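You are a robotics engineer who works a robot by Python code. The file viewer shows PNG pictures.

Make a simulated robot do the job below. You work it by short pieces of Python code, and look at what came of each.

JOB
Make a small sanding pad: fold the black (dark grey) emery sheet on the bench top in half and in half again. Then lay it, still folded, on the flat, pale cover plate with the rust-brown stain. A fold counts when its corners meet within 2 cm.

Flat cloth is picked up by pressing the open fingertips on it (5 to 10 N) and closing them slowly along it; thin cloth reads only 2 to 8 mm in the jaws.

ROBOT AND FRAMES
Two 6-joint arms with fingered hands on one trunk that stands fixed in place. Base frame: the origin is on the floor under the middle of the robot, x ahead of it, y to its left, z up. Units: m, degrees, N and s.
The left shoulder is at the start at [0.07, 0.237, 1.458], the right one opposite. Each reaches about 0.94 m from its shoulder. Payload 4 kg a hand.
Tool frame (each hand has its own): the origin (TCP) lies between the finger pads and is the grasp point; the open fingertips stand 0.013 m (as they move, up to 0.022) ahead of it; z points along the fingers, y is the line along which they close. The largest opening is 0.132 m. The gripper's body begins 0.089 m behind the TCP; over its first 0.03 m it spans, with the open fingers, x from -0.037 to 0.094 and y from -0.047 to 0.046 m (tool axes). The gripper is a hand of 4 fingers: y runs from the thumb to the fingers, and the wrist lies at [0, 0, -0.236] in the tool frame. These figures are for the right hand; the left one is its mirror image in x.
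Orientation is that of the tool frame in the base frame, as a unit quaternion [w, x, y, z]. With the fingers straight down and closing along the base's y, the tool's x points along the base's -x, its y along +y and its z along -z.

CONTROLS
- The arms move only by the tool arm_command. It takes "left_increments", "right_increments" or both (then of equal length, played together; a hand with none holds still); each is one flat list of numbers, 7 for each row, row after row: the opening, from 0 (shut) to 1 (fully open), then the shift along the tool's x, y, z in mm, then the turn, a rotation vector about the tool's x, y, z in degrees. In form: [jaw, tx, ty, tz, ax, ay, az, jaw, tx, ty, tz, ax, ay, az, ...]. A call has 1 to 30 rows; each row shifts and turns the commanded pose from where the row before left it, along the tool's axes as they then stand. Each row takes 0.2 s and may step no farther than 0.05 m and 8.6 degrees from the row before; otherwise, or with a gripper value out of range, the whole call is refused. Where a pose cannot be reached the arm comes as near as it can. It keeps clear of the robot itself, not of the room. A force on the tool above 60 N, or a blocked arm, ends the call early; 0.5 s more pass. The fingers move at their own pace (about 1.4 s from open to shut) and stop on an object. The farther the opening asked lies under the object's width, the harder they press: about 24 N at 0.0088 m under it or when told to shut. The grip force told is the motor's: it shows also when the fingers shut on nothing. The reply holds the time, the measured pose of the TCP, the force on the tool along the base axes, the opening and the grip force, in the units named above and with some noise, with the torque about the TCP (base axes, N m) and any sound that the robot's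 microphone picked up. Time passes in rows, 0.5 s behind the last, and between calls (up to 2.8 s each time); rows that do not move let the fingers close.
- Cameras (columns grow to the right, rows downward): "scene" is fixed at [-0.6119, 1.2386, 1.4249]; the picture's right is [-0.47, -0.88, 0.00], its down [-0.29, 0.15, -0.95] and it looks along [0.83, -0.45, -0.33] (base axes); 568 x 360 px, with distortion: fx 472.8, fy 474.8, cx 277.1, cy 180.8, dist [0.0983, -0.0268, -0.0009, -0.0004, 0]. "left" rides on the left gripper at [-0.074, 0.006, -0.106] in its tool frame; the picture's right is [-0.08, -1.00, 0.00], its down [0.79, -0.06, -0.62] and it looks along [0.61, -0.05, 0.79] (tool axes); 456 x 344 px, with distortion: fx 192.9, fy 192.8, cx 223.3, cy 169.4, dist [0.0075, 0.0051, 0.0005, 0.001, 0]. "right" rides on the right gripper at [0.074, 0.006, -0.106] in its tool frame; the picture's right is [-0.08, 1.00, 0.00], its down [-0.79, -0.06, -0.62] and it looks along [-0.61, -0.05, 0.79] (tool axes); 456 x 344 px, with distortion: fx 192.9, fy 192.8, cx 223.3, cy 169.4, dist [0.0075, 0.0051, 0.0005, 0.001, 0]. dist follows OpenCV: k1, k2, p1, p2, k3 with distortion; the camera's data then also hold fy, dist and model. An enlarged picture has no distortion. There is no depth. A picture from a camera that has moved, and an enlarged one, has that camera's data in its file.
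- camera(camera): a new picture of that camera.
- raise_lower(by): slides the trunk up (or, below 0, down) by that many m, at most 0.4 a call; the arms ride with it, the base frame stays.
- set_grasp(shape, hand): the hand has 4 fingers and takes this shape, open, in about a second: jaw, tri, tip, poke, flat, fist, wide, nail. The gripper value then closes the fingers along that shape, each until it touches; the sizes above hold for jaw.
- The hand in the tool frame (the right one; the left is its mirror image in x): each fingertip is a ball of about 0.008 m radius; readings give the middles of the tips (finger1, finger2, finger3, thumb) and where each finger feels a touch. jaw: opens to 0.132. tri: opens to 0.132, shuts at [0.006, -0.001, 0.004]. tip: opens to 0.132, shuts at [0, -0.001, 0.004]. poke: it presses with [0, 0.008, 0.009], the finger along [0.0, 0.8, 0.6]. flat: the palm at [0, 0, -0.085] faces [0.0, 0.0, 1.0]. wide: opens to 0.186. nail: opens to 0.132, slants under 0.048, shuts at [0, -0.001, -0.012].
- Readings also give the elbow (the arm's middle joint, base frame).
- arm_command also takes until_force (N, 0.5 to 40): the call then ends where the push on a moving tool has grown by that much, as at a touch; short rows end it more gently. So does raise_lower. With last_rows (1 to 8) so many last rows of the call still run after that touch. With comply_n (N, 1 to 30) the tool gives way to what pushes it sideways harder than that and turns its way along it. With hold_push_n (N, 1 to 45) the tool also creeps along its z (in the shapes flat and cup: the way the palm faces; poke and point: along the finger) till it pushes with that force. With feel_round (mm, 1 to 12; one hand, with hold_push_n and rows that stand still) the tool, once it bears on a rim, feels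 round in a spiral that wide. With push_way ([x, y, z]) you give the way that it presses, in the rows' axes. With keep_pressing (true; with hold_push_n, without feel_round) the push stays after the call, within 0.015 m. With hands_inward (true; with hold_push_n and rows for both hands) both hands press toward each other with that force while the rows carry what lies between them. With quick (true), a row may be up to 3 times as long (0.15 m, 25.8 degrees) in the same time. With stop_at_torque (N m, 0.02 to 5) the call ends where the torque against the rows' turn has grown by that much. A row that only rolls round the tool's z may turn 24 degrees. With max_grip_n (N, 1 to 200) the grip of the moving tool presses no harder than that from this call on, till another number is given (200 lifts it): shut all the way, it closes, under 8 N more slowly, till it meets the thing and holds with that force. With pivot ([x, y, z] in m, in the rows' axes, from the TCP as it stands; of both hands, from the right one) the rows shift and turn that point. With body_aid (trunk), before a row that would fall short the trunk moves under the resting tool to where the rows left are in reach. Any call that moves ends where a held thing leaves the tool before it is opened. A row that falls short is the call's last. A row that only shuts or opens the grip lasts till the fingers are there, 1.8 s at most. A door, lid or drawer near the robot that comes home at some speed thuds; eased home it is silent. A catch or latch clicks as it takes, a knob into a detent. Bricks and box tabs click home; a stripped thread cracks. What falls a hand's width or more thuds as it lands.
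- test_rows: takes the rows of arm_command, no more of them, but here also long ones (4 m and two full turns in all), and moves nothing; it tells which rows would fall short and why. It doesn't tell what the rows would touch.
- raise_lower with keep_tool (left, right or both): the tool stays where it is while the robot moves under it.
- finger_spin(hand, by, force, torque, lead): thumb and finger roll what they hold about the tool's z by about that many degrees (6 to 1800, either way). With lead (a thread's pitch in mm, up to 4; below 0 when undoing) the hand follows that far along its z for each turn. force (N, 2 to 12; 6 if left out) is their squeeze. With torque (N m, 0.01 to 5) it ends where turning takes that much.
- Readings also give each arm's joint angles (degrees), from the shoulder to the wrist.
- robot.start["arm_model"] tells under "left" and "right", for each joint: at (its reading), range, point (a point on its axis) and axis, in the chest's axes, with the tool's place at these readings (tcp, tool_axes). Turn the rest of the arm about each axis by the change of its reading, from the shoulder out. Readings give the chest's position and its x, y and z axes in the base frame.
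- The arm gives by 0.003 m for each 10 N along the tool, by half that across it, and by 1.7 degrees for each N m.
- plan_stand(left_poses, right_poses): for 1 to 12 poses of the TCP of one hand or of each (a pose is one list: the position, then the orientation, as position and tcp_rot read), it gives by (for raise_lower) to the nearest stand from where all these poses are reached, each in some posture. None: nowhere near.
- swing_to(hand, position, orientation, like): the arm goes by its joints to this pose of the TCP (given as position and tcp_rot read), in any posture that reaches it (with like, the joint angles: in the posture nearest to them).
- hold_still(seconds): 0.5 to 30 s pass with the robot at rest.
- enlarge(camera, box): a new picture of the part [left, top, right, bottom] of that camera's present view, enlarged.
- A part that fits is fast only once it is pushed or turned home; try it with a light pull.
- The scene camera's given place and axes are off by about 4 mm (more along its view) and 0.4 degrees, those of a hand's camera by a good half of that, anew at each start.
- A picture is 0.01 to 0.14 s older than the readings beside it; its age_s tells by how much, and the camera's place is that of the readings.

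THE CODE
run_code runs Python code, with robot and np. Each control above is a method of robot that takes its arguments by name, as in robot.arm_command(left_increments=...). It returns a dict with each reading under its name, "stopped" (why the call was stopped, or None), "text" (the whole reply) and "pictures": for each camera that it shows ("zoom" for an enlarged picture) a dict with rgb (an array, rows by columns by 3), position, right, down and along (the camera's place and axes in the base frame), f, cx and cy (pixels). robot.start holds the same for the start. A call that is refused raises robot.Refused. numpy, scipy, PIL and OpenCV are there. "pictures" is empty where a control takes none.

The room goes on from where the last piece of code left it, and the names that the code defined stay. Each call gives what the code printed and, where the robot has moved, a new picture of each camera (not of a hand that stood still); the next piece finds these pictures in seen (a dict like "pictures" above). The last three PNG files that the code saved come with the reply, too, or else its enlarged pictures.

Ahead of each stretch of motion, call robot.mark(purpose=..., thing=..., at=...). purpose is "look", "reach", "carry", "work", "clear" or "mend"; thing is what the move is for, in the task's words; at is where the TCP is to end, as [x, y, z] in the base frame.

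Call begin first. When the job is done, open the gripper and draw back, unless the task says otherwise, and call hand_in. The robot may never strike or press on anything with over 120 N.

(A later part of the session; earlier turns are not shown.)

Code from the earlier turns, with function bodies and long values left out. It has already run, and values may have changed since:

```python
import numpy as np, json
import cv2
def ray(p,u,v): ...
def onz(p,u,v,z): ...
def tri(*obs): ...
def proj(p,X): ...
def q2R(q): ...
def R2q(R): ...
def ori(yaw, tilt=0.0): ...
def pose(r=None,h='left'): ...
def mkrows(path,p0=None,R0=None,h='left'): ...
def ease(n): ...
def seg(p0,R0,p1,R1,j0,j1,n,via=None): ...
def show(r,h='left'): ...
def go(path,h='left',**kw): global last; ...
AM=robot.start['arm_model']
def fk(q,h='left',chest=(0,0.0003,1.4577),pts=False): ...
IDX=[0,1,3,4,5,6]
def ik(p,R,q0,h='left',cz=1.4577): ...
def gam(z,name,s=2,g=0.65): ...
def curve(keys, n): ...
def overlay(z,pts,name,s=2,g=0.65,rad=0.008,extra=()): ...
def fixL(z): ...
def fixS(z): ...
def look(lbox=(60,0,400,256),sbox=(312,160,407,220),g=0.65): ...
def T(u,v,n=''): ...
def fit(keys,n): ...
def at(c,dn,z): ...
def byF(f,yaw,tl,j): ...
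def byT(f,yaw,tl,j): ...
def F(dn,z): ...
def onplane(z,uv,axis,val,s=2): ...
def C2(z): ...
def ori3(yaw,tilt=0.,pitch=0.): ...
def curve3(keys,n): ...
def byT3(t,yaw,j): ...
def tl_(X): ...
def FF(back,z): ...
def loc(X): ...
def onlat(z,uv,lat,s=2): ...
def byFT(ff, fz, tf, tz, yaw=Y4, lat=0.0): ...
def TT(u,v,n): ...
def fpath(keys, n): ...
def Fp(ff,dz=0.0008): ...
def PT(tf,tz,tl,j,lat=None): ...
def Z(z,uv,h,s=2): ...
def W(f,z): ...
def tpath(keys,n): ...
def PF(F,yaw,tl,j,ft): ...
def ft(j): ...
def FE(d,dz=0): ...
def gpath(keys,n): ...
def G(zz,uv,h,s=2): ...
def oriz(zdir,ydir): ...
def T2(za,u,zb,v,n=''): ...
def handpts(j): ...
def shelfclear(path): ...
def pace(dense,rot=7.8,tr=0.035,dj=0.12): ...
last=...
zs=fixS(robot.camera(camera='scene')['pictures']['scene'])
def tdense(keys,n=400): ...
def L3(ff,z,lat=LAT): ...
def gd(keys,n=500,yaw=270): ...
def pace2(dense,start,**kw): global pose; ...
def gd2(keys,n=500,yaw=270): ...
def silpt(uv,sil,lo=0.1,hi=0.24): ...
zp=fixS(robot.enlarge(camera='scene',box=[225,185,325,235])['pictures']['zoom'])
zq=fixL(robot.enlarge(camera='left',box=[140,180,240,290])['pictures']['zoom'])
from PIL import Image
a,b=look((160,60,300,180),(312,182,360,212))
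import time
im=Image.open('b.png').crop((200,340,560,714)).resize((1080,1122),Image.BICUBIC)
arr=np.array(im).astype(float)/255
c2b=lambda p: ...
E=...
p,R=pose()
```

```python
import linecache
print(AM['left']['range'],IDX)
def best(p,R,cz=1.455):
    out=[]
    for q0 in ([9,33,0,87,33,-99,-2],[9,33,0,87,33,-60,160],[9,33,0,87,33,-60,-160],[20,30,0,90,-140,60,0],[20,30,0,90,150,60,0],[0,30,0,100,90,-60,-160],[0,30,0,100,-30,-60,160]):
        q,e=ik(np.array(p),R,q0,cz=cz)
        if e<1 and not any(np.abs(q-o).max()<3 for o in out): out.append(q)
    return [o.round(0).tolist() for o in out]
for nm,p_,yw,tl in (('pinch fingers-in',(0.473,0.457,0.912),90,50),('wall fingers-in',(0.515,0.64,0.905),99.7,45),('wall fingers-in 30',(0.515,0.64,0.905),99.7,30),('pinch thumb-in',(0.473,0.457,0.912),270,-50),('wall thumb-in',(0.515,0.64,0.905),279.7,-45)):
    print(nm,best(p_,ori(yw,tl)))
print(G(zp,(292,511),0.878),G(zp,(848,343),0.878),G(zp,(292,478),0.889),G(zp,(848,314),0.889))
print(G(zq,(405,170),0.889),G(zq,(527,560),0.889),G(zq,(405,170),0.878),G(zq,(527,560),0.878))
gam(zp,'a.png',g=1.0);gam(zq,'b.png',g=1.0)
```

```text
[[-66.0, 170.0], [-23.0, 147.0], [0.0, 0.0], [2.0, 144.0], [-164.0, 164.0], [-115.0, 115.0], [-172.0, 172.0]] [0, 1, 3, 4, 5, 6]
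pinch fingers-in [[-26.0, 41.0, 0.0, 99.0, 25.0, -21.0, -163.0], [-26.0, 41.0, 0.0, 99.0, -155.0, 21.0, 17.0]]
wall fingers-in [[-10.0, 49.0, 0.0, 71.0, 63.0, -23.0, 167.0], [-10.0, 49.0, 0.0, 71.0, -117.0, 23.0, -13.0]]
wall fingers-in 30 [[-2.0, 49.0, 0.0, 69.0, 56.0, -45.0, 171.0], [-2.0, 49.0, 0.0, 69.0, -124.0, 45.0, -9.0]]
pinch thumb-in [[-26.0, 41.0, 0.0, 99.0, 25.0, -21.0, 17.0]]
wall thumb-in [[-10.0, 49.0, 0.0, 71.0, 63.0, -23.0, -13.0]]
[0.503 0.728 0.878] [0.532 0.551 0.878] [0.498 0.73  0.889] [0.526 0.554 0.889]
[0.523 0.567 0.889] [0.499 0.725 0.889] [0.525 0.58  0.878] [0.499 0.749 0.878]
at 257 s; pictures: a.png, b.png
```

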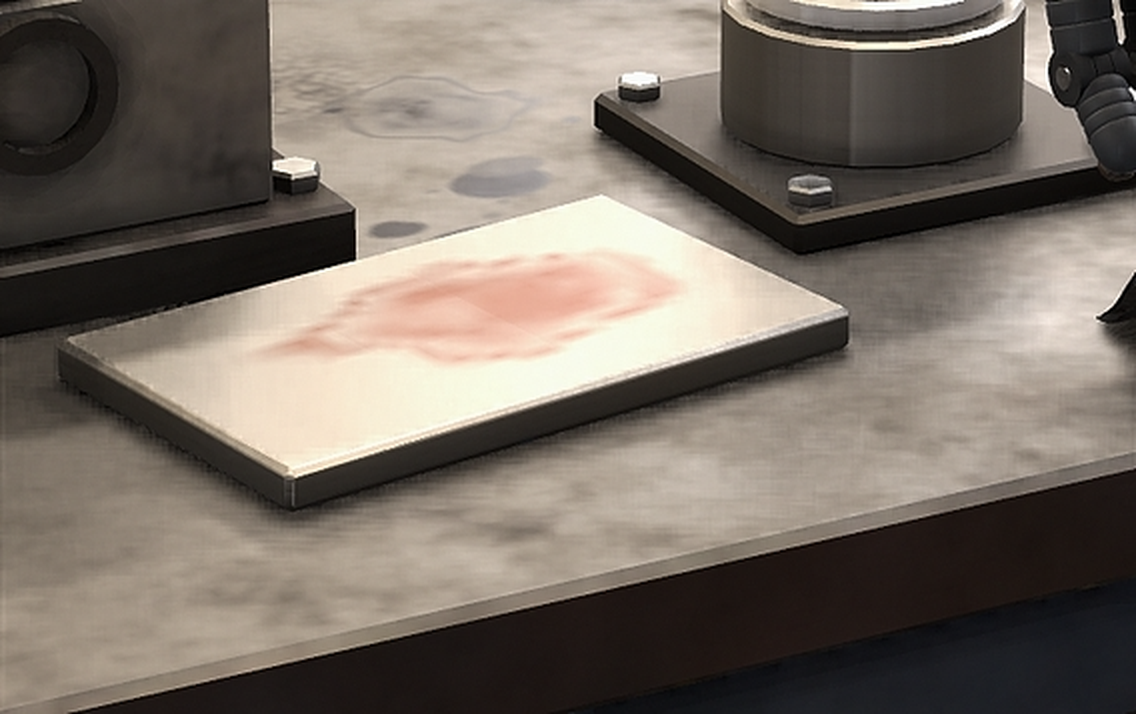

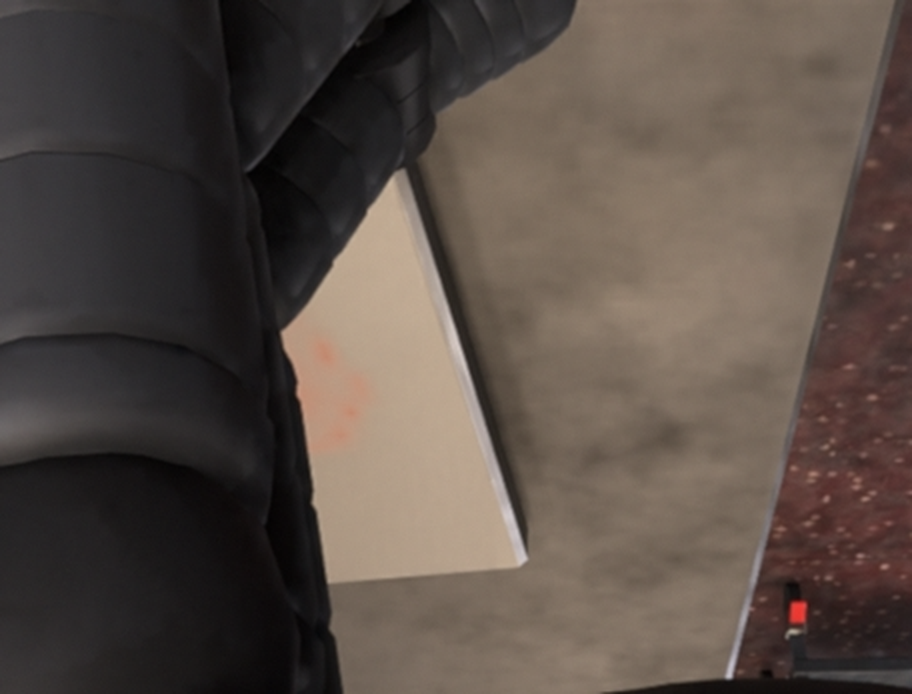

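```python
def sim2d(traj,bot=(12,30,32,28,5,-25,-50,-60),top=(42,54,60,60,48,20,3,3),x0=(15,11.5),rot=-12,mu=1.5,mub=0.3,H=10,steps=5000,Y=45,shaft=((20,0,8,9.5),(45,12,9.5,10))):
    # x toward the plate (wall at x=0), z up.  traj: list of (fx,fz,shaft angle above horizontal toward the robot)
    l=8.75
    def leg(an): an=np.radians(np.array(an)+rot);return np.cumsum(np.c_[-np.cos(an),np.sin(an)]*l,0)
    X=np.r_[leg(top)[::-1],[[0,0]],leg(bot)]+np.array(x0,float);V=np.zeros_like(X)
    def angs(X):
        d=np.diff(X,axis=0);a_=np.arctan2(d[:,1],d[:,0]);return d,np.diff(a_)
    d,th=angs(X);th=(th+np.pi)%(2*np.pi)-np.pi;rest=th.copy();rest0=rest.copy();Yr=np.radians(Y)
    W=np.zeros((49,17))
    for i in range(16):
        for k in range(3): W[3*i+k,i]=1-k/3;W[3*i+k,i+1]=k/3
    W[48,16]=1
    S={};out=[];dt=0.3;kc=1.0
    def fr(key,pen,n,vrel,m):
        N=np.maximum(pen,0)*kc;t=np.c_[-n[:,1],n[:,0]]
        s=S.get(key,0)-(vrel*t).sum(1)*dt*0.3;s=np.clip(s,-m*N,m*N);S[key]=s
        return n*(N-0.1*(vrel*n).sum(1)*(pen>0))[:,None]+t*s[:,None]
    def caps(f):
        p=np.array(f[:2],float);an=f[2];o=[]
        for L,da,r0,r1 in shaft:
            an+=da;q=p+L*np.array([-np.cos(np.radians(an)),np.sin(np.radians(an))]);o.append((p,q,r0,r1));p=q
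        return o
    traj=np.array(traj,float);up=np.tile([0.,1.],(49,1))
    for k in range(len(traj)-1):
        C0=caps(traj[k]);C1=caps(traj[k+1])
        for it in range(steps):
            u=it/steps;F=-0.012*V;F[:,1]-=1.0e-4
            d,t2=angs(X);th=th+((t2-th+np.pi)%(2*np.pi)-np.pi)
            L=np.hypot(d[:,0],d[:,1]);e=d/L[:,None];f=e*((L-l)*3+0.3*(np.diff(V,axis=0)*e).sum(1))[:,None]
            rest=np.clip(rest,th-Yr,th+Yr);M=np.r_[0,th-rest,0];g=np.c_[-e[:,1],e[:,0]]*((M[:-1]-M[1:])/L)[:,None]
            F[:-1]+=f+g;F[1:]-=f+g
            P=W@X;PV=W@V;G_=fr('b',1-P[:,1],up,PV,mub)
            q=np.c_[np.maximum(P[:,0],0.5),np.minimum(P[:,1],H-0.5)];dd=P-q;D=np.hypot(*dd.T)+1e-9
            ins=(P[:,0]>0.5)&(P[:,1]>H-0.5)
            G_+=fr('t',np.where(ins,1.5-D,-1),up,PV,mub)+fr('w',np.where((P[:,1]<H-0.5),1.5-D,-1),dd/D[:,None],PV,mub)
            for ci,(c0,c1) in enumerate(zip(C0,C1)):
                p0=c0[0]*(1-u)+c1[0]*u;p1=c0[1]*(1-u)+c1[1]*u;ax=p1-p0
                tt=np.clip((P-p0)@ax/(ax@ax),0,1);dd=P-p0-tt[:,None]*ax;D=np.hypot(*dd.T)+1e-9
                vc=((c1[0]-c0[0])*(1-tt[:,None])+(c1[1]-c0[1])*tt[:,None])/steps/dt
                G_+=fr(ci,c0[2]+(c0[3]-c0[2])*tt+1-D,dd/D[:,None],PV-vc,mu)
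            F+=W.T@G_
            cc=np.array([0.5,H-0.5]);tt=np.clip(((cc-X[:-1])*d).sum(1)/L**2,0,1);dd=X[:-1]+tt[:,None]*d-cc;D=np.hypot(*dd.T)+1e-9
            g=fr('c',1.5-D,dd/D[:,None],V[:-1]*(1-tt[:,None])+V[1:]*tt[:,None],mub);F[:-1]+=g*(1-tt[:,None]);F[1:]+=g*tt[:,None]
            for A,B in ((slice(0,8),slice(8,16)),(slice(9,17),slice(0,8))):
                R_=X[A][:,None]-X[B][None];tt=np.clip((R_*d[B]).sum(2)/L[B]**2,0,1);dd=R_-tt[...,None]*d[B];D=np.hypot(dd[...,0],dd[...,1])+1e-9
                g=dd/D[...,None]*(np.maximum(2-D,0)*0.5)[...,None]
                F[A]+=g.sum(1);F[B]-=(g*(1-tt[...,None])).sum(0);F[B.start+1:B.stop+1]-=(g*tt[...,None]).sum(0)
            V+=F*dt;X+=V*dt
        out.append((X.copy(),C1,np.degrees(rest-rest0)))
    an=np.r_[0,np.cumsum(rest)];Xf=np.r_[[[0,0]],np.cumsum(np.c_[np.cos(an),np.sin(an)]*l,0)]
    return out,Xf
def draw2d(rows,name='c.png',H=10):
    n=max(len(o)+1 for o,_ in rows);im=np.full((len(rows)*200,n*240,3),255,np.uint8)
    for r_,(o,Xf) in enumerate(rows):
        for i in range(len(o)+1):
            t=lambda p:(int(i*240+150+p[0]*2),int(r_*200+185-p[1]*2))
            cv2.line(im,t((-70,0)),t((0,0)),(0,0,0));cv2.rectangle(im,t((0,0)),t((40,H)),(150,150,150),-1)
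            if i<len(o):
                X,C,_=o[i]
                for c in C: cv2.line(im,t(c[0]),t(c[1]),(170,200,255),int(2*(c[2]+c[3])))
            else:
                v=Xf[16]-Xf[8];a_=np.pi-np.arctan2(v[1],v[0]);X=(Xf-Xf[8])@np.array([[np.cos(a_),np.sin(a_)],[-np.sin(a_),np.cos(a_)]])+[20,30]
            for k in range(16): cv2.line(im,t(X[k]),t(X[k+1]),(200,0,0) if k<8 else (0,120,0),2)
    Image.fromarray(im).save(name)
t0=time.time()
tr=[(-60,32,25),(-30,32,25),(-26,25,25),(-24,9.8,25),(-17,9.8,25),(-10,9.8,25),(-24,9.8,25),(-30,20,25)]
o=sim2d(tr,steps=4000);print(time.time()-t0,o[0][-1][2].round(0),np.linalg.norm(o[1][0]-o[1][16]))
draw2d([o])
```

```text
51.53486132621765 [0. 0. 0. 0. 0. 0. 0. 0. 0. 0. 0. 0. 0. 0. 0.] 41.213494026945185
at 257 s; pictures: c.png
```

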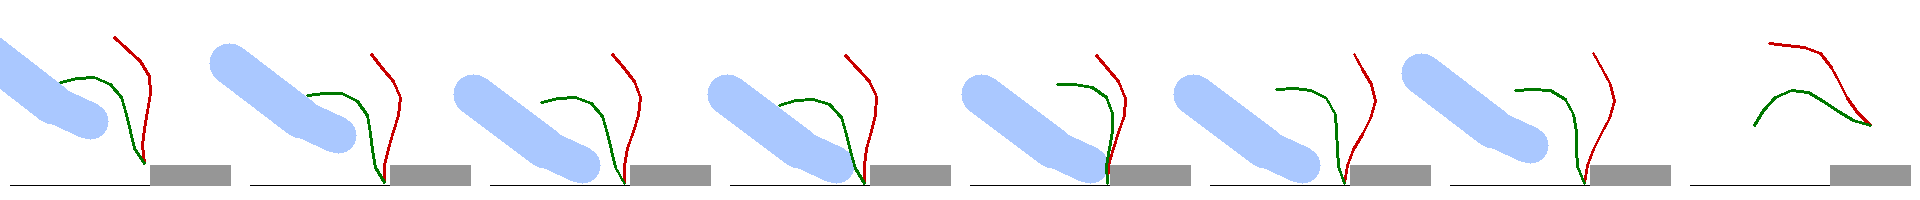

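```python
tr=[(-55,30,25),(-30,29,25),(-26,23,25),(-24,9.8,25),(-17,9.8,25),(-10,9.8,25),(-24,9.8,25),(-30,20,25)]
t0=time.time()
o=sim2d(tr,steps=3500,rot=-7.5,x0=(17,11.3));print(time.time()-t0,o[0][-1][2].round(0),np.linalg.norm(o[1][0]-o[1][16]))
draw2d([o])
```

```text
43.99408197402954 [  0.   0.   0.   0.   0.   0.   0.   0.   0.   0.   0.   0. -55.   0.
   0.] 22.524176730773274
at 257 s; pictures: c.png
```

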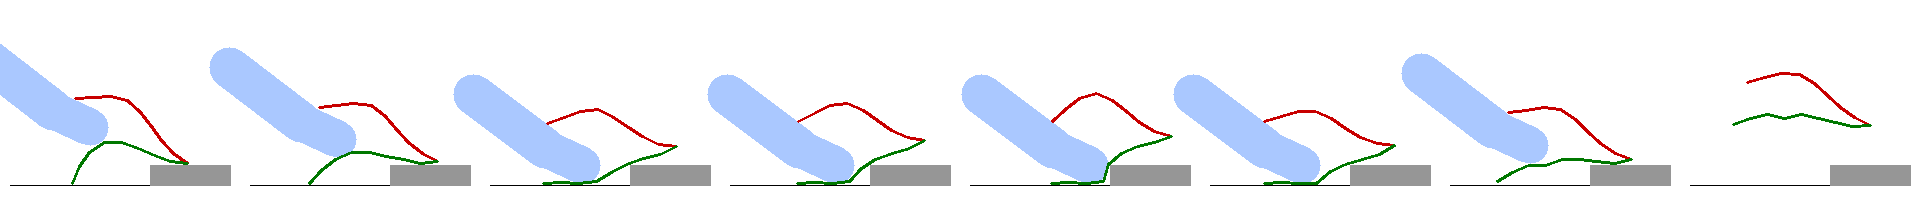

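```python
zl=fixL(robot.camera(camera='left')['pictures']['left'])
for nm,uv in (('f1 distal joint',(328,240)),('f1 middle joint',(236,298))):
    o_,dd=ray(zl,(uv[0]+.5)/2-.5,(uv[1]+.5)/2-.5);p,R=pose();t=(0.4381-0.011-o_[1])/dd[1];print(nm,R.inv().apply(o_+t*dd-p).round(4))
print(np.array(last['left_fingertips']))
JP=0.6;TP=8
p,R=pose()
Fc=lambda z:L3(-0.075,z,0.057)
keys=[(p,270,2.7,0.2),(byF(L3(-0.078,0.054,0.058),270,6,0.5),270,6,0.5),(byF(L3(-0.078,0.040,0.057),270,TP,JP),270,TP,JP),(byF(L3(-0.076,0.019,0.057),270,TP,JP),270,TP,JP)]
path=fit(keys,8)
for e in path: print(loc(e[0]+e[1].apply([0,e[2]*0.066+0.0082,0.005])),loc(e[0]+e[1].apply([0,-e[2]*0.066-0.0095,0.0035])),round(e[2],2))
print(robot.test_rows(left_increments=mkrows(path))['text'])
```

```text
f1 distal joint [-0.0335  0.0378 -0.0155]
f1 middle joint [-0.0334  0.048  -0.0435]
[[-0.0225  0.022   0.006 ]
 [-0.0004  0.0217  0.0057]
 [ 0.0232  0.0219  0.0067]
 [ 0.0002 -0.0229  0.0038]]
[-0.0708  0.0599  0.0563] [-0.0162  0.0599  0.0611] 0.28
[-0.0746  0.0591  0.0556] [-0.007   0.0591  0.0624] 0.38
[-0.0775  0.0582  0.0544] [0.0024 0.0582 0.0638] 0.47
[-0.0786  0.0575  0.0508] [0.0108 0.0575 0.0631] 0.55
[-0.0783  0.057   0.0418] [0.0172 0.057  0.0567] 0.6
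[-0.077   0.057   0.0339] [0.0188 0.057  0.0488] 0.6
[-0.0762  0.057   0.0256] [0.0196 0.057  0.0406] 0.6
[-0.076  0.057  0.019] [0.0197 0.057  0.034 ] 0.6
every row is in reach
left fingertips at the last pose, as now bent (base frame): [[0.483, 0.434, 0.9], [0.483, 0.457, 0.901], [0.483, 0.48, 0.9], [0.439, 0.457, 0.909]]
at 257 s; pictures: scene
```

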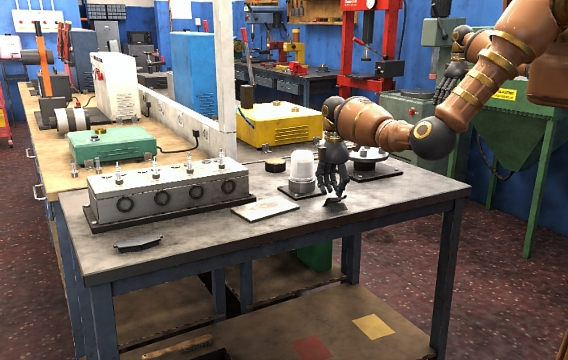

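```python
robot.mark(purpose='work',thing='emery sheet: press the second crease',at=[float(x) for x in byF(Fc(0.008),270,TP,JP)])
r=go(path)
p2=[(byF(L3(ff,z,0.057),270,TP,JP),ori(270,TP),JP) for ff,z in ((-0.076,0.016),(-0.0758,0.0135),(-0.0755,0.011),(-0.0755,0.009),(-0.0755,0.007),(-0.0755,0.005),(-0.0755,0.003),(-0.0755,0.001),(-0.0755,-0.001),(-0.0755,-0.003))]
r=go(p2,until_force=26)
zl=fixL(robot.camera(camera='left')['pictures']['left']);X0=[0.482,0.457,0.888];c=proj(zl,X0);s=proj(zs,X0)
a,b=look((int(c[0]-80),int(c[1]-60),int(c[0]+80),int(c[1]+60)),(int(s[0]-19),int(s[1]-13),int(s[0]+19),int(s[1]+11)),g=0.5)
```

```text
t 259.1 stopped None pos [0.4624 0.458  0.9088] F [-0.5, -0.4, -0.3] T [-0.03, 0.01, 0.01] open 0.0781 grip 0.0
 z axis [-0.1354  0.0029 -0.9908] y axis [ 0.9908 -0.0012 -0.1354] joints [9.8, 30.2, 0.0, 82.0, 29.1, -100.5, -4.1]
 tips tool [[-0.0235, 0.0473, 0.0055], [-0.0002, 0.0477, 0.006], [0.0228, 0.0468, 0.0049], [-0.0003, -0.0493, 0.0041]]
 tips base [[0.5085, 0.4345, 0.8969], [0.5088, 0.4578, 0.8964], [0.5081, 0.4808, 0.8977], [0.413, 0.4578, 0.9114]]
t 261.9 stopped stopped in row 10 (left hand): the force on the tool changed by as much as was asked; the commanded pose now lies on the row's line, as far along as the tool got pos [0.4642 0.4565 0.8998] F [0.6, 0.2, 2.3] T [-0.03, -0.2, 0.02] open 0.081 grip 0.1
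 z axis [-0.089  -0.0015 -0.996 ] y axis [ 0.996   0.0013 -0.089 ] joints [8.5, 30.4, 0.0, 82.0, 29.9, -96.7, -4.1]
 tips tool [[-0.0229, 0.0496, 0.0054], [-0.0005, 0.0492, 0.0057], [0.0232, 0.0482, 0.0049], [-0.0003, -0.0493, 0.0041]]
 tips base [[0.5132, 0.4337, 0.89], [0.5127, 0.4561, 0.8897], [0.5117, 0.4798, 0.8906], [0.4147, 0.4561, 0.9001]]
at 262 s; pictures: scene, left, a.png, b.png
```

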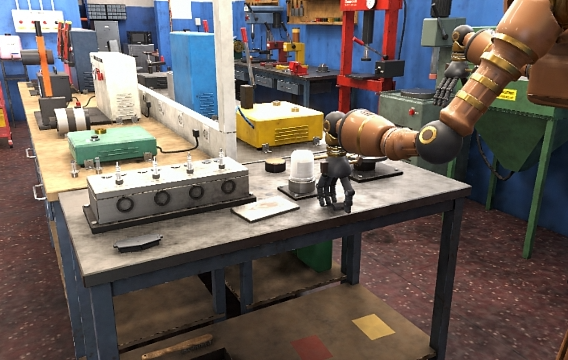

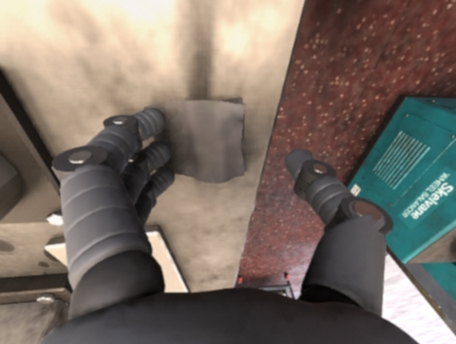

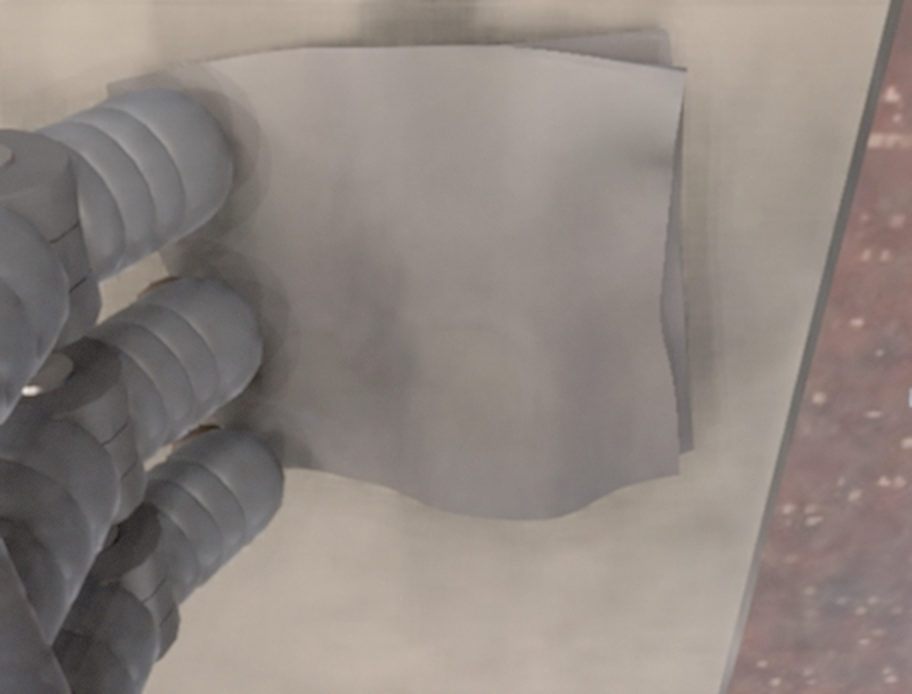

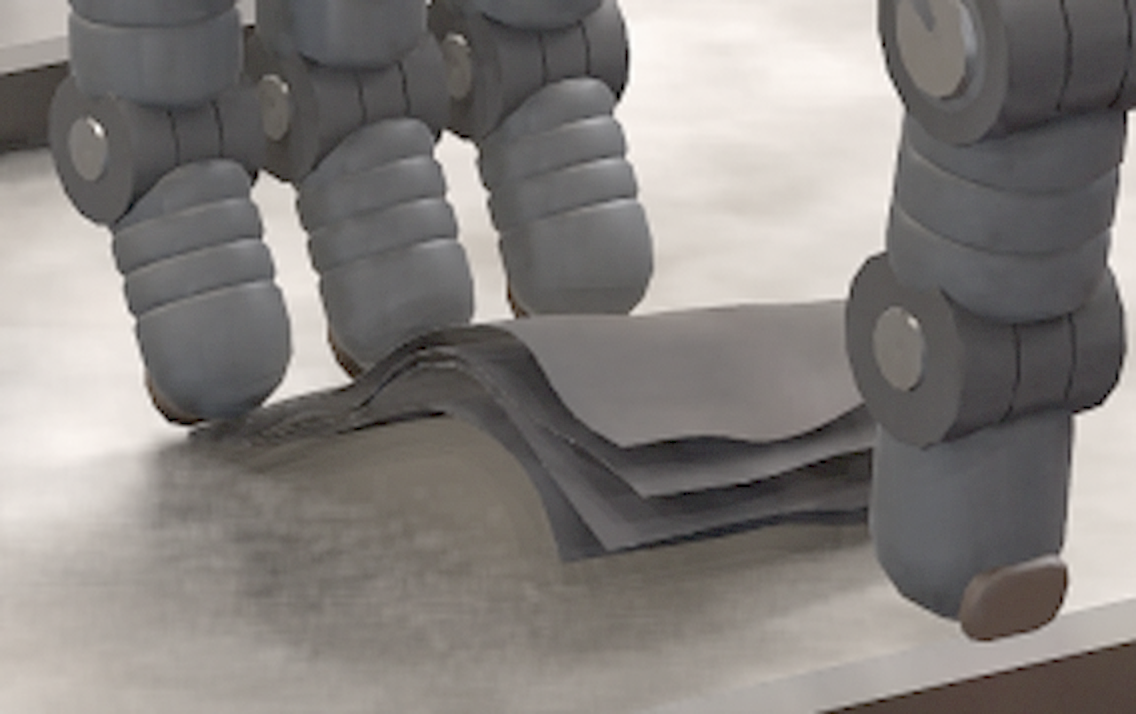

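```python
r=robot.arm_command(left_increments=[JP,0,0,0,0,0,0]*18,hold_push_n=34);last=r;show(r)
print(r['text'][:600])
a,b=look((int(c[0]-80),int(c[1]-60),int(c[0]+80),int(c[1]+60)),(int(s[0]-19),int(s[1]-13),int(s[0]+19),int(s[1]+11)),g=0.5)
```

```text
t 265.8 stopped None pos [0.4677 0.4572 0.8972] F [-2.8, 3.8, 35.0] T [-0.3, -1.59, 0.13] open 0.0786 grip 0.1
 z axis [-0.0396 -0.0028 -0.9992] y axis [ 0.9992 -0.0001 -0.0396] joints [7.2, 30.9, 0.0, 82.4, 30.8, -93.2, -4.0]
 tips tool [[-0.0223, 0.0472, 0.0058], [0.0, 0.0468, 0.005], [0.0229, 0.0467, 0.0044], [-0.0003, -0.0493, 0.0041]]
 tips base [[0.5146, 0.4349, 0.8896], [0.5143, 0.4572, 0.8904], [0.5142, 0.4801, 0.8909], [0.4183, 0.4569, 0.8951]]
  left_mean force [-1.6, 3.13, 30.71]
  right_mean force [0.13, 0.06, 0.15]
time_s: 265.8
left_position: [0.4677, 0.4572, 0.8972]
left_tcp_rot: [-0.013, 0.707, 0.707, -0.015]
left_contact_force: [-2.8, 3.8, 35.0]
left_mean force: [-1.6, 3.13, 30.71]
left_ft_torque: [-0.3, -1.59, 0.13]
left_opening: 0.0786
left_gripper_force: 0.1
left_shape: jaw
left_fingertips: [[-0.0223, 0.0472, 0.0058], [0.0, 0.0468, 0.005], [0.0229, 0.0467, 0.0044], [-0.0003, -0.0493, 0.0041]]
left_joint angles: [7.2, 30.9, 0.0, 82.4, 30.8, -93.2, -4.0]
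left_elbow: [0.1393, 0.4233, 1.1546]
right_position: [0.6943, -0.2411, 1.1132]
right_tcp_rot: [0.001, -0.001, 1.0, 0.001]
right_contact_force: [0.1
at 266 s; pictures: scene, left, a.png, b.png
```

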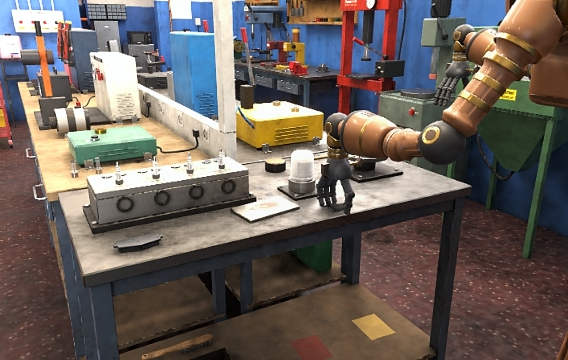

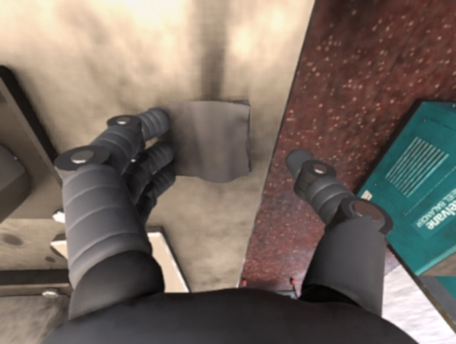

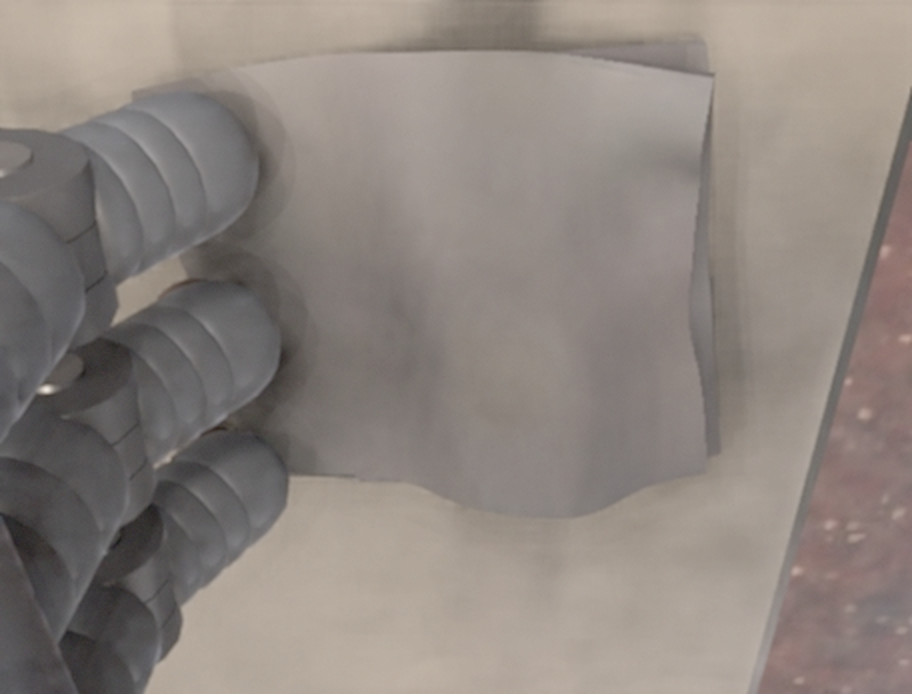

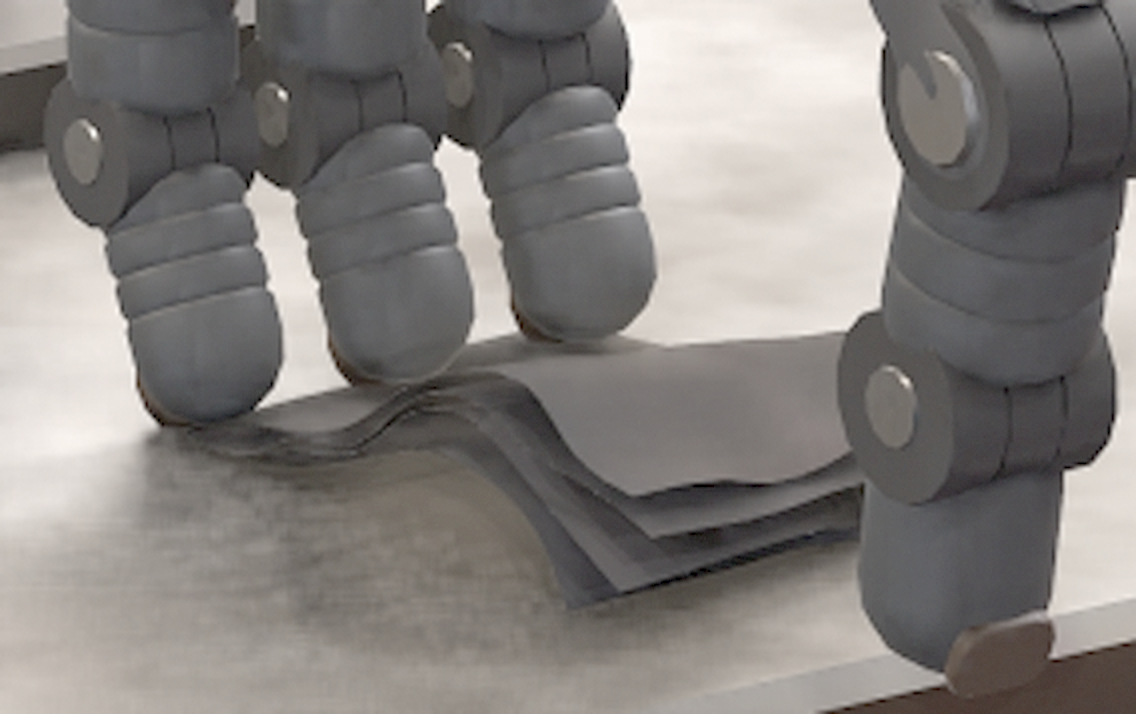

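```python
p,R=pose()
robot.mark(purpose='clear',thing='emery sheet (let go of the crease)',at=[float(p[0]),float(p[1]),0.955])
# rows act on the commanded pose (which lies deeper and more tilted than the measured one)
path=[(p+np.array([dx,0,dz]),R,JP) for dx,dz in ((0.001,0.006),(0.002,0.011),(0.003,0.015),(0.004,0.019),(0.005,0.025),(0.007,0.035),(0.008,0.048),(0.009,0.060),(0.009,0.066))]
r=go(path)
zl=fixL(robot.camera(camera='left')['pictures']['left']);X0=[0.485,0.457,0.893];c=proj(zl,X0);s=proj(zs,X0)
a,b=look((int(c[0]-60),int(c[1]-46),int(c[0]+60),int(c[1]+46)),(int(s[0]-19),int(s[1]-13),int(s[0]+19),int(s[1]+11)),g=0.5)
```

```text
t 267.9 stopped None pos [0.4758 0.4581 0.9436] F [0.0, 0.5, -0.4] T [-0.01, 0.03, 0.02] open 0.0799 grip 0.1
 z axis [-0.1003 -0.0013 -0.995 ] y axis [ 0.995  -0.0029 -0.1003] joints [10.9, 32.2, 0.0, 85.8, 31.7, -103.0, -2.3]
 tips tool [[-0.0238, 0.0482, 0.005], [0.0006, 0.048, 0.0051], [0.0223, 0.048, 0.0052], [-0.0003, -0.0493, 0.0041]]
 tips base [[0.5232, 0.4342, 0.9338], [0.523, 0.4586, 0.9337], [0.5231, 0.4803, 0.9336], [0.4263, 0.4579, 0.9445]]
at 268 s; pictures: scene, right, left, a.png, b.png
```

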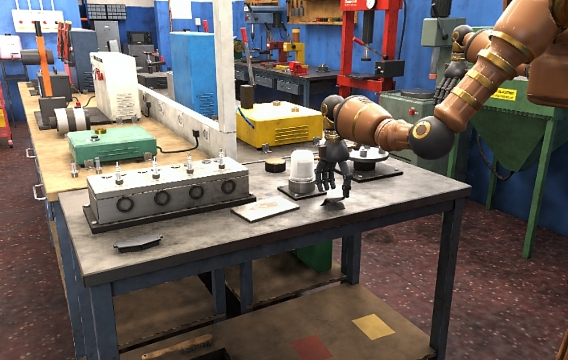

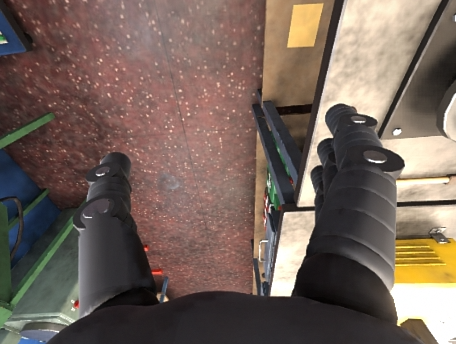

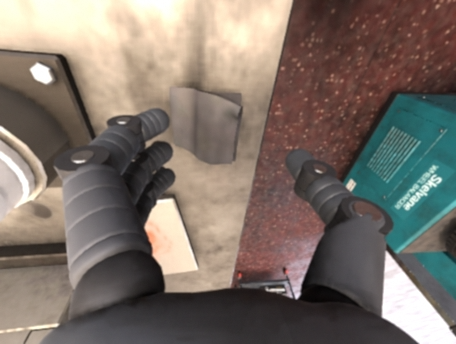

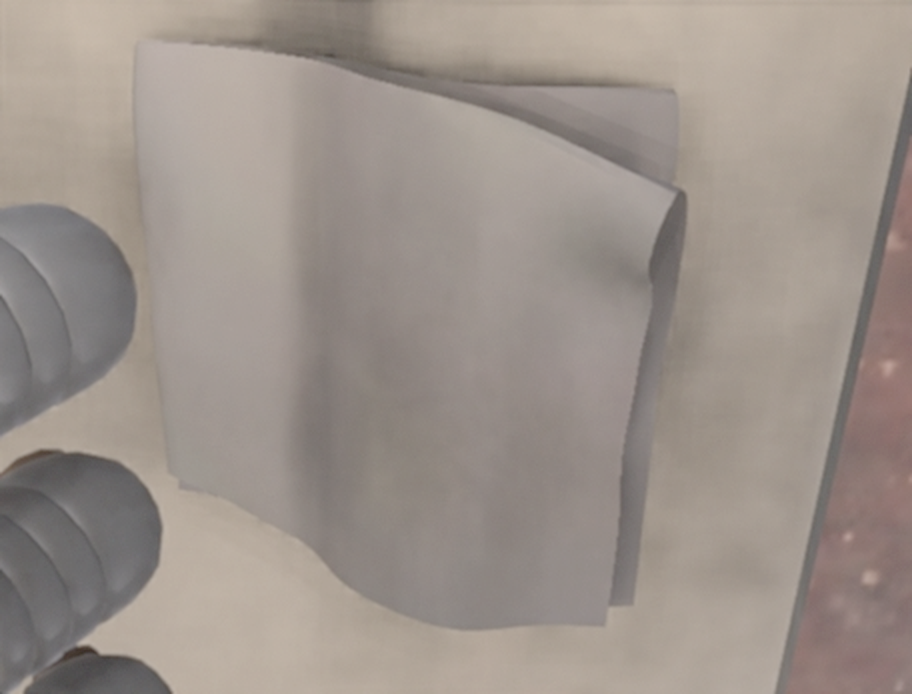

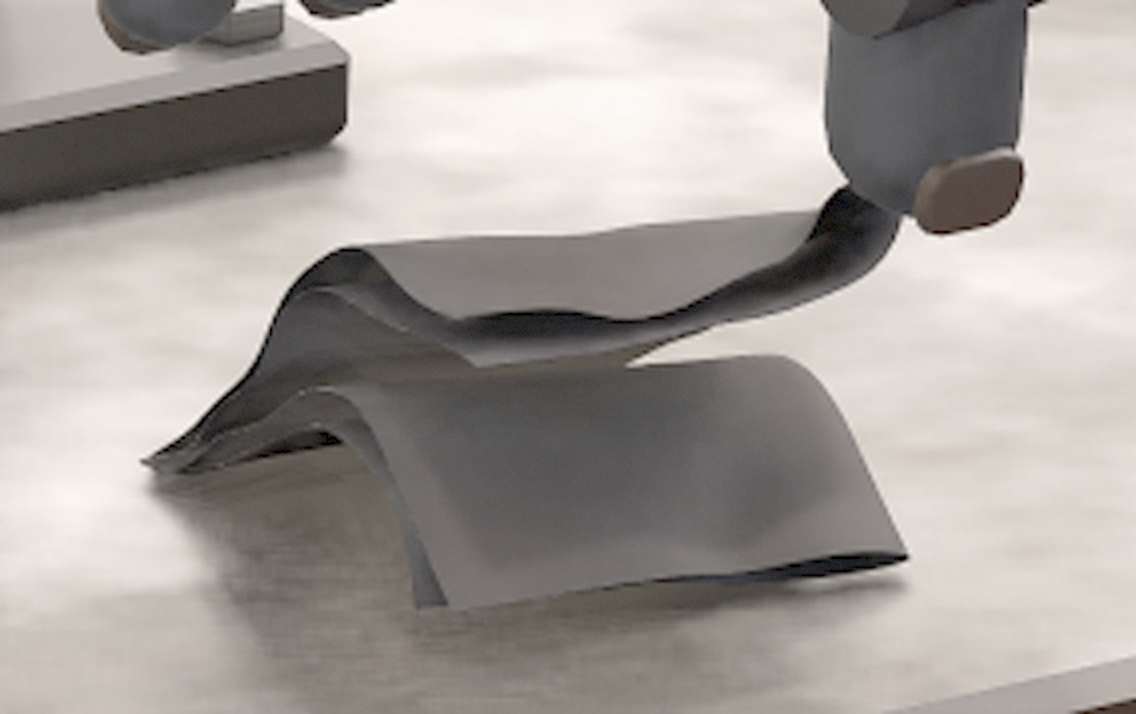

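```python
A1=TT((604,625),(455,320),'TO');A2=TT((632,603),(472,366),'TI')
S1=TT((682,190),(862,188),'top spine end');S2=TT((675,92),(908,556),'bottom spine end')
TT((169,470),(141,461),'crease open end')
for h in (0.0005,0.002,0.004): print(h,Z(b,(416,606),h),Z(b,(447,609),h))
print('crease spine',Z(a,(137,44),0.003))
print(np.linalg.norm(S1-S2),np.linalg.norm(loc(A1)-Z(b,(416,606),0.002)))
im=Image.open('b.png').crop((120,230,520,630)).resize((1100,1100),Image.BICUBIC)
arr=np.array(im).astype(float)/255
Image.fromarray((np.clip(arr*1.45,0,1)**1.0*255).astype('uint8')).save('c.png')
```

```text
TO [0.4687 0.4824 0.9126] loc [-0.0367  0.0824  0.0346] err 0.0009
TI [0.4651 0.4823 0.9089] loc [-0.0331  0.0823  0.0309] err 0.0013
top spine end [0.4688 0.431  0.9172] loc [-0.0368  0.031   0.0392] err 0.0029
bottom spine end [0.4613 0.4313 0.8805] loc [-0.0293  0.0313  0.0025] err 0.0007
crease open end [0.5218 0.4832 0.8784] loc [-0.0898  0.0832  0.0004] err 0.0015
0.0005 [-0.0463  0.0802  0.0005] [-0.0441  0.0778  0.0005]
0.002 [-0.0433  0.0822  0.002 ] [-0.0412  0.0799  0.002 ]
0.004 [-0.0393  0.085   0.004 ] [-0.0372  0.0827  0.004 ]
crease spine [-0.0875  0.0283  0.003 ]
0.03745714924567413 0.033261990319281856
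at 268 s; pictures: c.png
```

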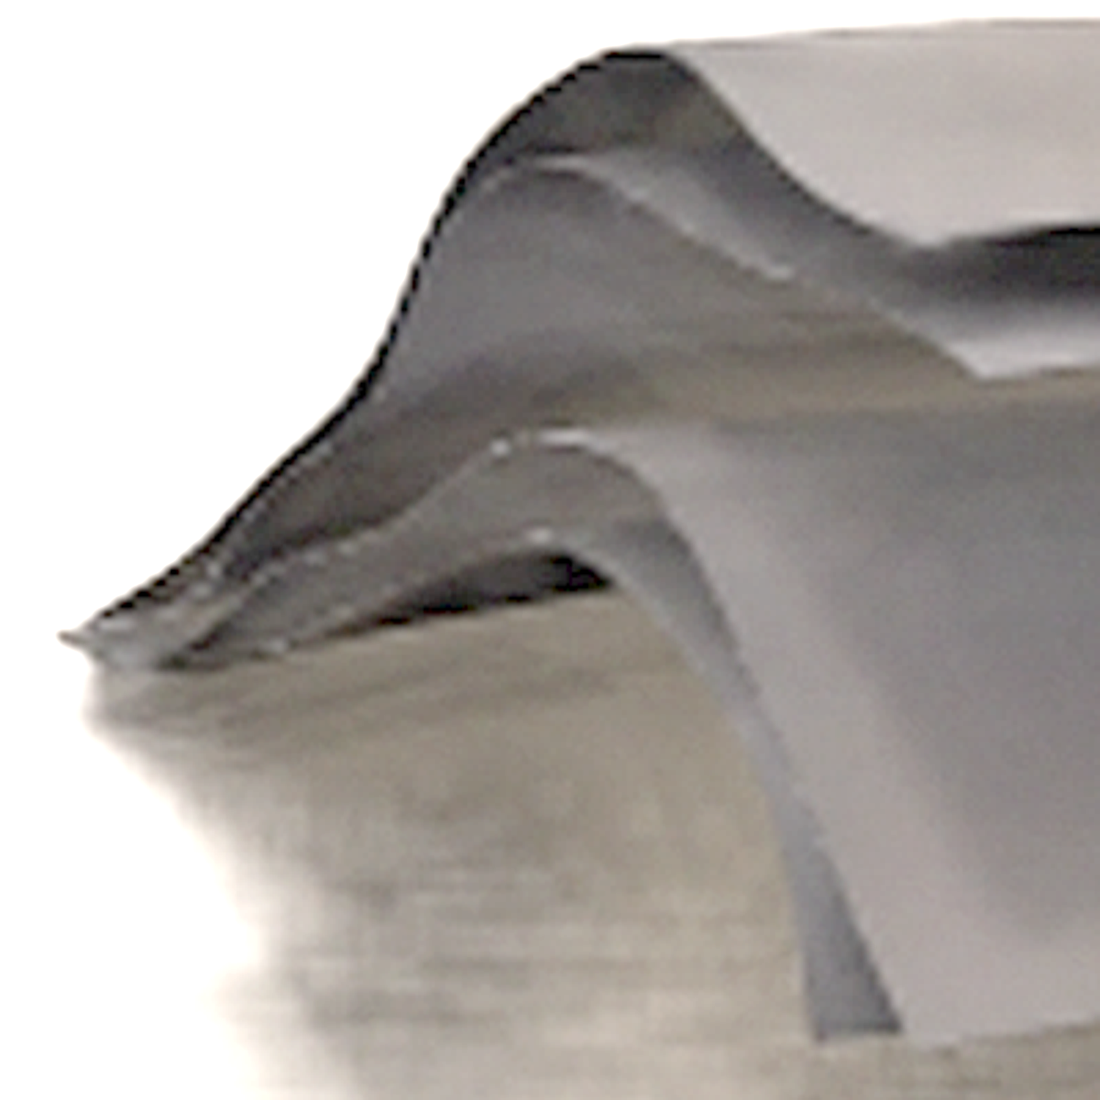

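```python
c2b=lambda p:(120+p[0]/2.75,230+p[1]/2.75)
E={'TO':[(62,636),(205,555),(290,460),(375,375),(420,255),(480,155),(560,85),(635,50),(700,70),(790,175),(925,245)],
'BO':[(62,636),(130,668),(280,655),(400,597),(540,535),(620,570),(720,690),(795,850),(815,1040)],
'BI':[(170,650),(270,570),(385,530),(500,447),(600,445),(690,540),(780,780),(905,1040)]}
for k,v in E.items():
    P=np.array([onlat(b,c2b(p),0.0835) for p in v])[:,[0,2]]*1000
    d=np.diff(P,axis=0)
    print(k,P.round(0).tolist(),'len',np.cumsum(np.linalg.norm(d,axis=1)).round(0),'ang',np.degrees(np.arctan2(d[:,1],d[:,0])).round(0))
print('spine edge bottom',[onlat(a,uv,0.0305) for uv in ((137,44),(240,45),(320,57),(400,72),(480,83),(580,87),(675,92))])
print('spine edge bottom (scene)',[onlat(b,uv,0.0305) for uv in ((780,355),(820,380),(860,460),(908,556))])
```

```text
TO [[-91.0, 1.0], [-82.0, 7.0], [-77.0, 13.0], [-71.0, 18.0], [-69.0, 24.0], [-65.0, 29.0], [-60.0, 34.0], [-55.0, 37.0], [-51.0, 37.0], [-45.0, 35.0], [-36.0, 36.0]] len [11. 19. 27. 33. 40. 46. 52. 56. 62. 71.] ang [ 35.  47.  44.  65.  55.  41.  33.   8. -18.   2.]
BO [[-91.0, 1.0], [-87.0, 1.0], [-77.0, 5.0], [-69.0, 10.0], [-60.0, 16.0], [-55.0, 16.0], [-48.0, 14.0], [-43.0, 10.0], [-41.0, 3.0]] len [ 5. 15. 25. 35. 40. 48. 54. 61.] ang [  5.  22.  34.  32.   5. -19. -41. -76.]
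BI [[-84.0, 3.0], [-78.0, 8.0], [-70.0, 12.0], [-63.0, 18.0], [-56.0, 21.0], [-50.0, 19.0], [-44.0, 12.0], [-36.0, 5.0]] len [ 9. 17. 26. 33. 40. 49. 60.] ang [ 40.  30.  38.  21. -15. -49. -40.]
spine edge bottom [array([-0.0886,  0.0305, -0.0049]), array([-0.0775,  0.0305, -0.0065]), array([-0.0685,  0.0305, -0.0034]), array([-0.0597,  0.0305,  0.0008]), array([-0.051 ,  0.0305,  0.0035]), array([-0.0398,  0.0305,  0.0032]), array([-0.0291,  0.0305,  0.0034])]
spine edge bottom (scene) [array([-0.0547,  0.0305,  0.0154]), array([-0.0477,  0.0305,  0.0151]), array([-0.0403,  0.0305,  0.009 ]), array([-0.0314,  0.0305,  0.0017])]
at 268 s; pictures: none, as the robot has not moved
```

```python
import os;print(os.cpu_count())
BOT=(10,28,33,28,5,-25,-45,-55);TOP=(32,45,46,62,48,30,-5,-5);SH=((27,0,8,9.5),(45,20,9.5,10))
def run1(xl,an=22):
    tr=[(xl-3,27,an),(xl,22,an),(xl+1,9.8,an),(-17,9.8,an),(-10,9.8,an),(-22,9.8,an)]
    return sim2d(tr,bot=BOT,top=TOP,steps=2200,rot=-8,x0=(17,11.3),shaft=SH)
t0=time.time();res=[run1(x) for x in (-22,-27,-32)]
for o in res: print(o[0][-1][2].round(0),np.linalg.norm(o[1][0]-o[1][16]).round(1))
print(time.time()-t0);draw2d(res)
```

```text
2
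[  0.  14.  31.   4.  20.   4.  50. 121.  17.  -2.  -2. -26. -63. -44.
 -28.] 119.8
[  4.  22.  20.  13.   0.  24.   5.  20.   0.   0.   0.   0. -60.   0.
   0.] 81.7
[  0.   1.   0.   0.   0.   0.   0.   0.   0.   0.   0.   0.   0.   0.
 -29.] 33.8
60.873568058013916
at 268 s; pictures: c.png
```

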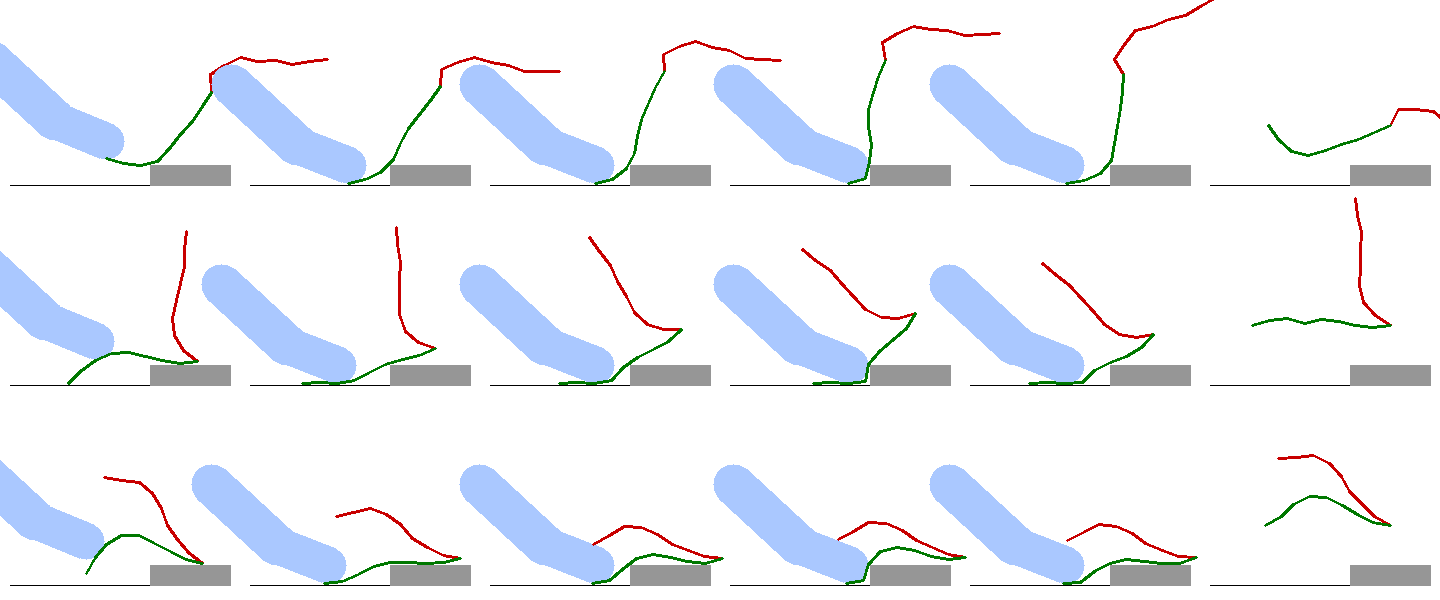

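```python
print([ (k,last[k]) for k in last if 'chest' in k])
print('TI rim',[onlat(b,uv,lt) for uv,lt in (((472,366),0.0823),((600,352),0.068),((690,333),0.057),((790,303),0.044),((860,280),0.034))])
print('TO rim',[onlat(b,uv,lt) for uv,lt in (((455,320),0.0823),((540,312),0.071),((650,320),0.057),((770,270),0.042))])
print('ridge',[onlat(b,uv,lt) for uv,lt in (((350,248),0.083),((590,234),0.055))], 'bottom ridge',[onlat(b,uv,lt) for uv,lt in (((340,388),0.083),((560,372),0.057),((770,355),0.032))])
cz=last['chest_position'][2] if 'chest_position' in last else 1.455
YW=88;J0=0.2;LATC=0.0565
Pre=byF(L3(0.012,0.075,LATC),YW,46,J0);print(Pre)
print(best(Pre,ori(YW,46),cz))
q0=np.array(last['left_joint angles']);q1,e=ik(Pre,ori(YW,46),[-26,41,0,99,-155,21,17],cz=cz);print(q1.round(0),e)
for u in np.linspace(0,1,11):
    T,A=fk(q0+(q1-q0)*u,'left',(0,0,cz));pts=T+A.apply([[0,0.048,0.005],[0,-0.049,0.004],[-0.074,0,-0.106]])
    print(round(u,1),T.round(3),pts.round(3).tolist())
for ff,z,tl in ((-0.012,0.026,52),(-0.042,0.024,52)):
    print(ik(byF(L3(ff,z,LATC),YW,tl,J0),ori(YW,tl),q1,cz=cz))
```

```text
[('chest position', [-0.0002, -0.0008, 1.4542]), ('chest axes', [[1.0, 0.0001, -0.0002], [-0.0001, 1.0, 0.0], [0.0002, 0.0, 1.0]])]
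TI rim [array([-0.0351,  0.0823,  0.0307]), array([-0.0336,  0.068 ,  0.0301]), array([-0.0338,  0.057 ,  0.03  ]), array([-0.035 ,  0.044 ,  0.0304]), array([-0.037 ,  0.034 ,  0.0303])]
TO rim [array([-0.0383,  0.0823,  0.0345]), array([-0.0399,  0.071 ,  0.0327]), array([-0.0407,  0.057 ,  0.029 ]), array([-0.0414,  0.042 ,  0.0314])]
ridge [array([-0.0561,  0.083 ,  0.0362]), array([-0.0544,  0.055 ,  0.0332])] bottom ridge [array([-0.0569,  0.083 ,  0.0208]), array([-0.0557,  0.057 ,  0.0181]), array([-0.0543,  0.032 ,  0.0158])]
[0.4313 0.4561 0.9719]
[[-42.0, 65.0, 0.0, 114.0, 6.0, -23.0, -122.0]]
[ -40.   64.    0.  113. -164.   24.   48.] 8.583329514283365
0.0 [0.476 0.457 0.946] [[0.523, 0.457, 0.936], [0.427, 0.457, 0.946], [0.486, 0.383, 1.051]]
0.1 [0.487 0.561 0.953] [[0.535, 0.566, 0.953], [0.439, 0.559, 0.945], [0.488, 0.451, 1.021]]
0.2 [0.504 0.64  1.002] [[0.552, 0.64, 1.012], [0.458, 0.647, 0.986], [0.489, 0.514, 1.022]]
0.3 [0.529 0.675 1.073] [[0.573, 0.663, 1.088], [0.488, 0.695, 1.056], [0.493, 0.555, 1.045]]
0.4 [0.557 0.658 1.14 ] [[0.595, 0.631, 1.151], [0.524, 0.693, 1.128], [0.497, 0.566, 1.072]]
0.5 [0.579 0.6   1.177] [[0.607, 0.56, 1.177], [0.559, 0.644, 1.177], [0.496, 0.553, 1.089]]
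0.6 [0.584 0.523 1.172] [[0.598, 0.479, 1.158], [0.579, 0.57, 1.187], [0.485, 0.529, 1.089]]
0.7 [0.566 0.455 1.129] [[0.565, 0.415, 1.102], [0.576, 0.495, 1.156], [0.463, 0.508, 1.073]]
0.8 [0.527 0.418 1.066] [[0.513, 0.389, 1.03], [0.551, 0.446, 1.099], [0.43, 0.502, 1.052]]
0.9 [0.479 0.421 1.005] [[0.454, 0.406, 0.967], [0.512, 0.434, 1.04], [0.395, 0.513, 1.039]]
1.0 [0.436 0.455 0.969] [[0.405, 0.456, 0.932], [0.474, 0.454, 1.0], [0.366, 0.534, 1.044]]
(array([ -31.9907,   45.4279,    0.    ,  102.1028, -160.1459,   16.1462,
         25.0087]), np.float64(2.67026430243512e-13))
(array([ -25.8241,   42.1076,    0.    ,   98.7815, -150.4195,   19.2009,
         12.1971]), np.float64(2.8990953060595064e-13))
at 268 s; pictures: none, as the robot has not moved
```

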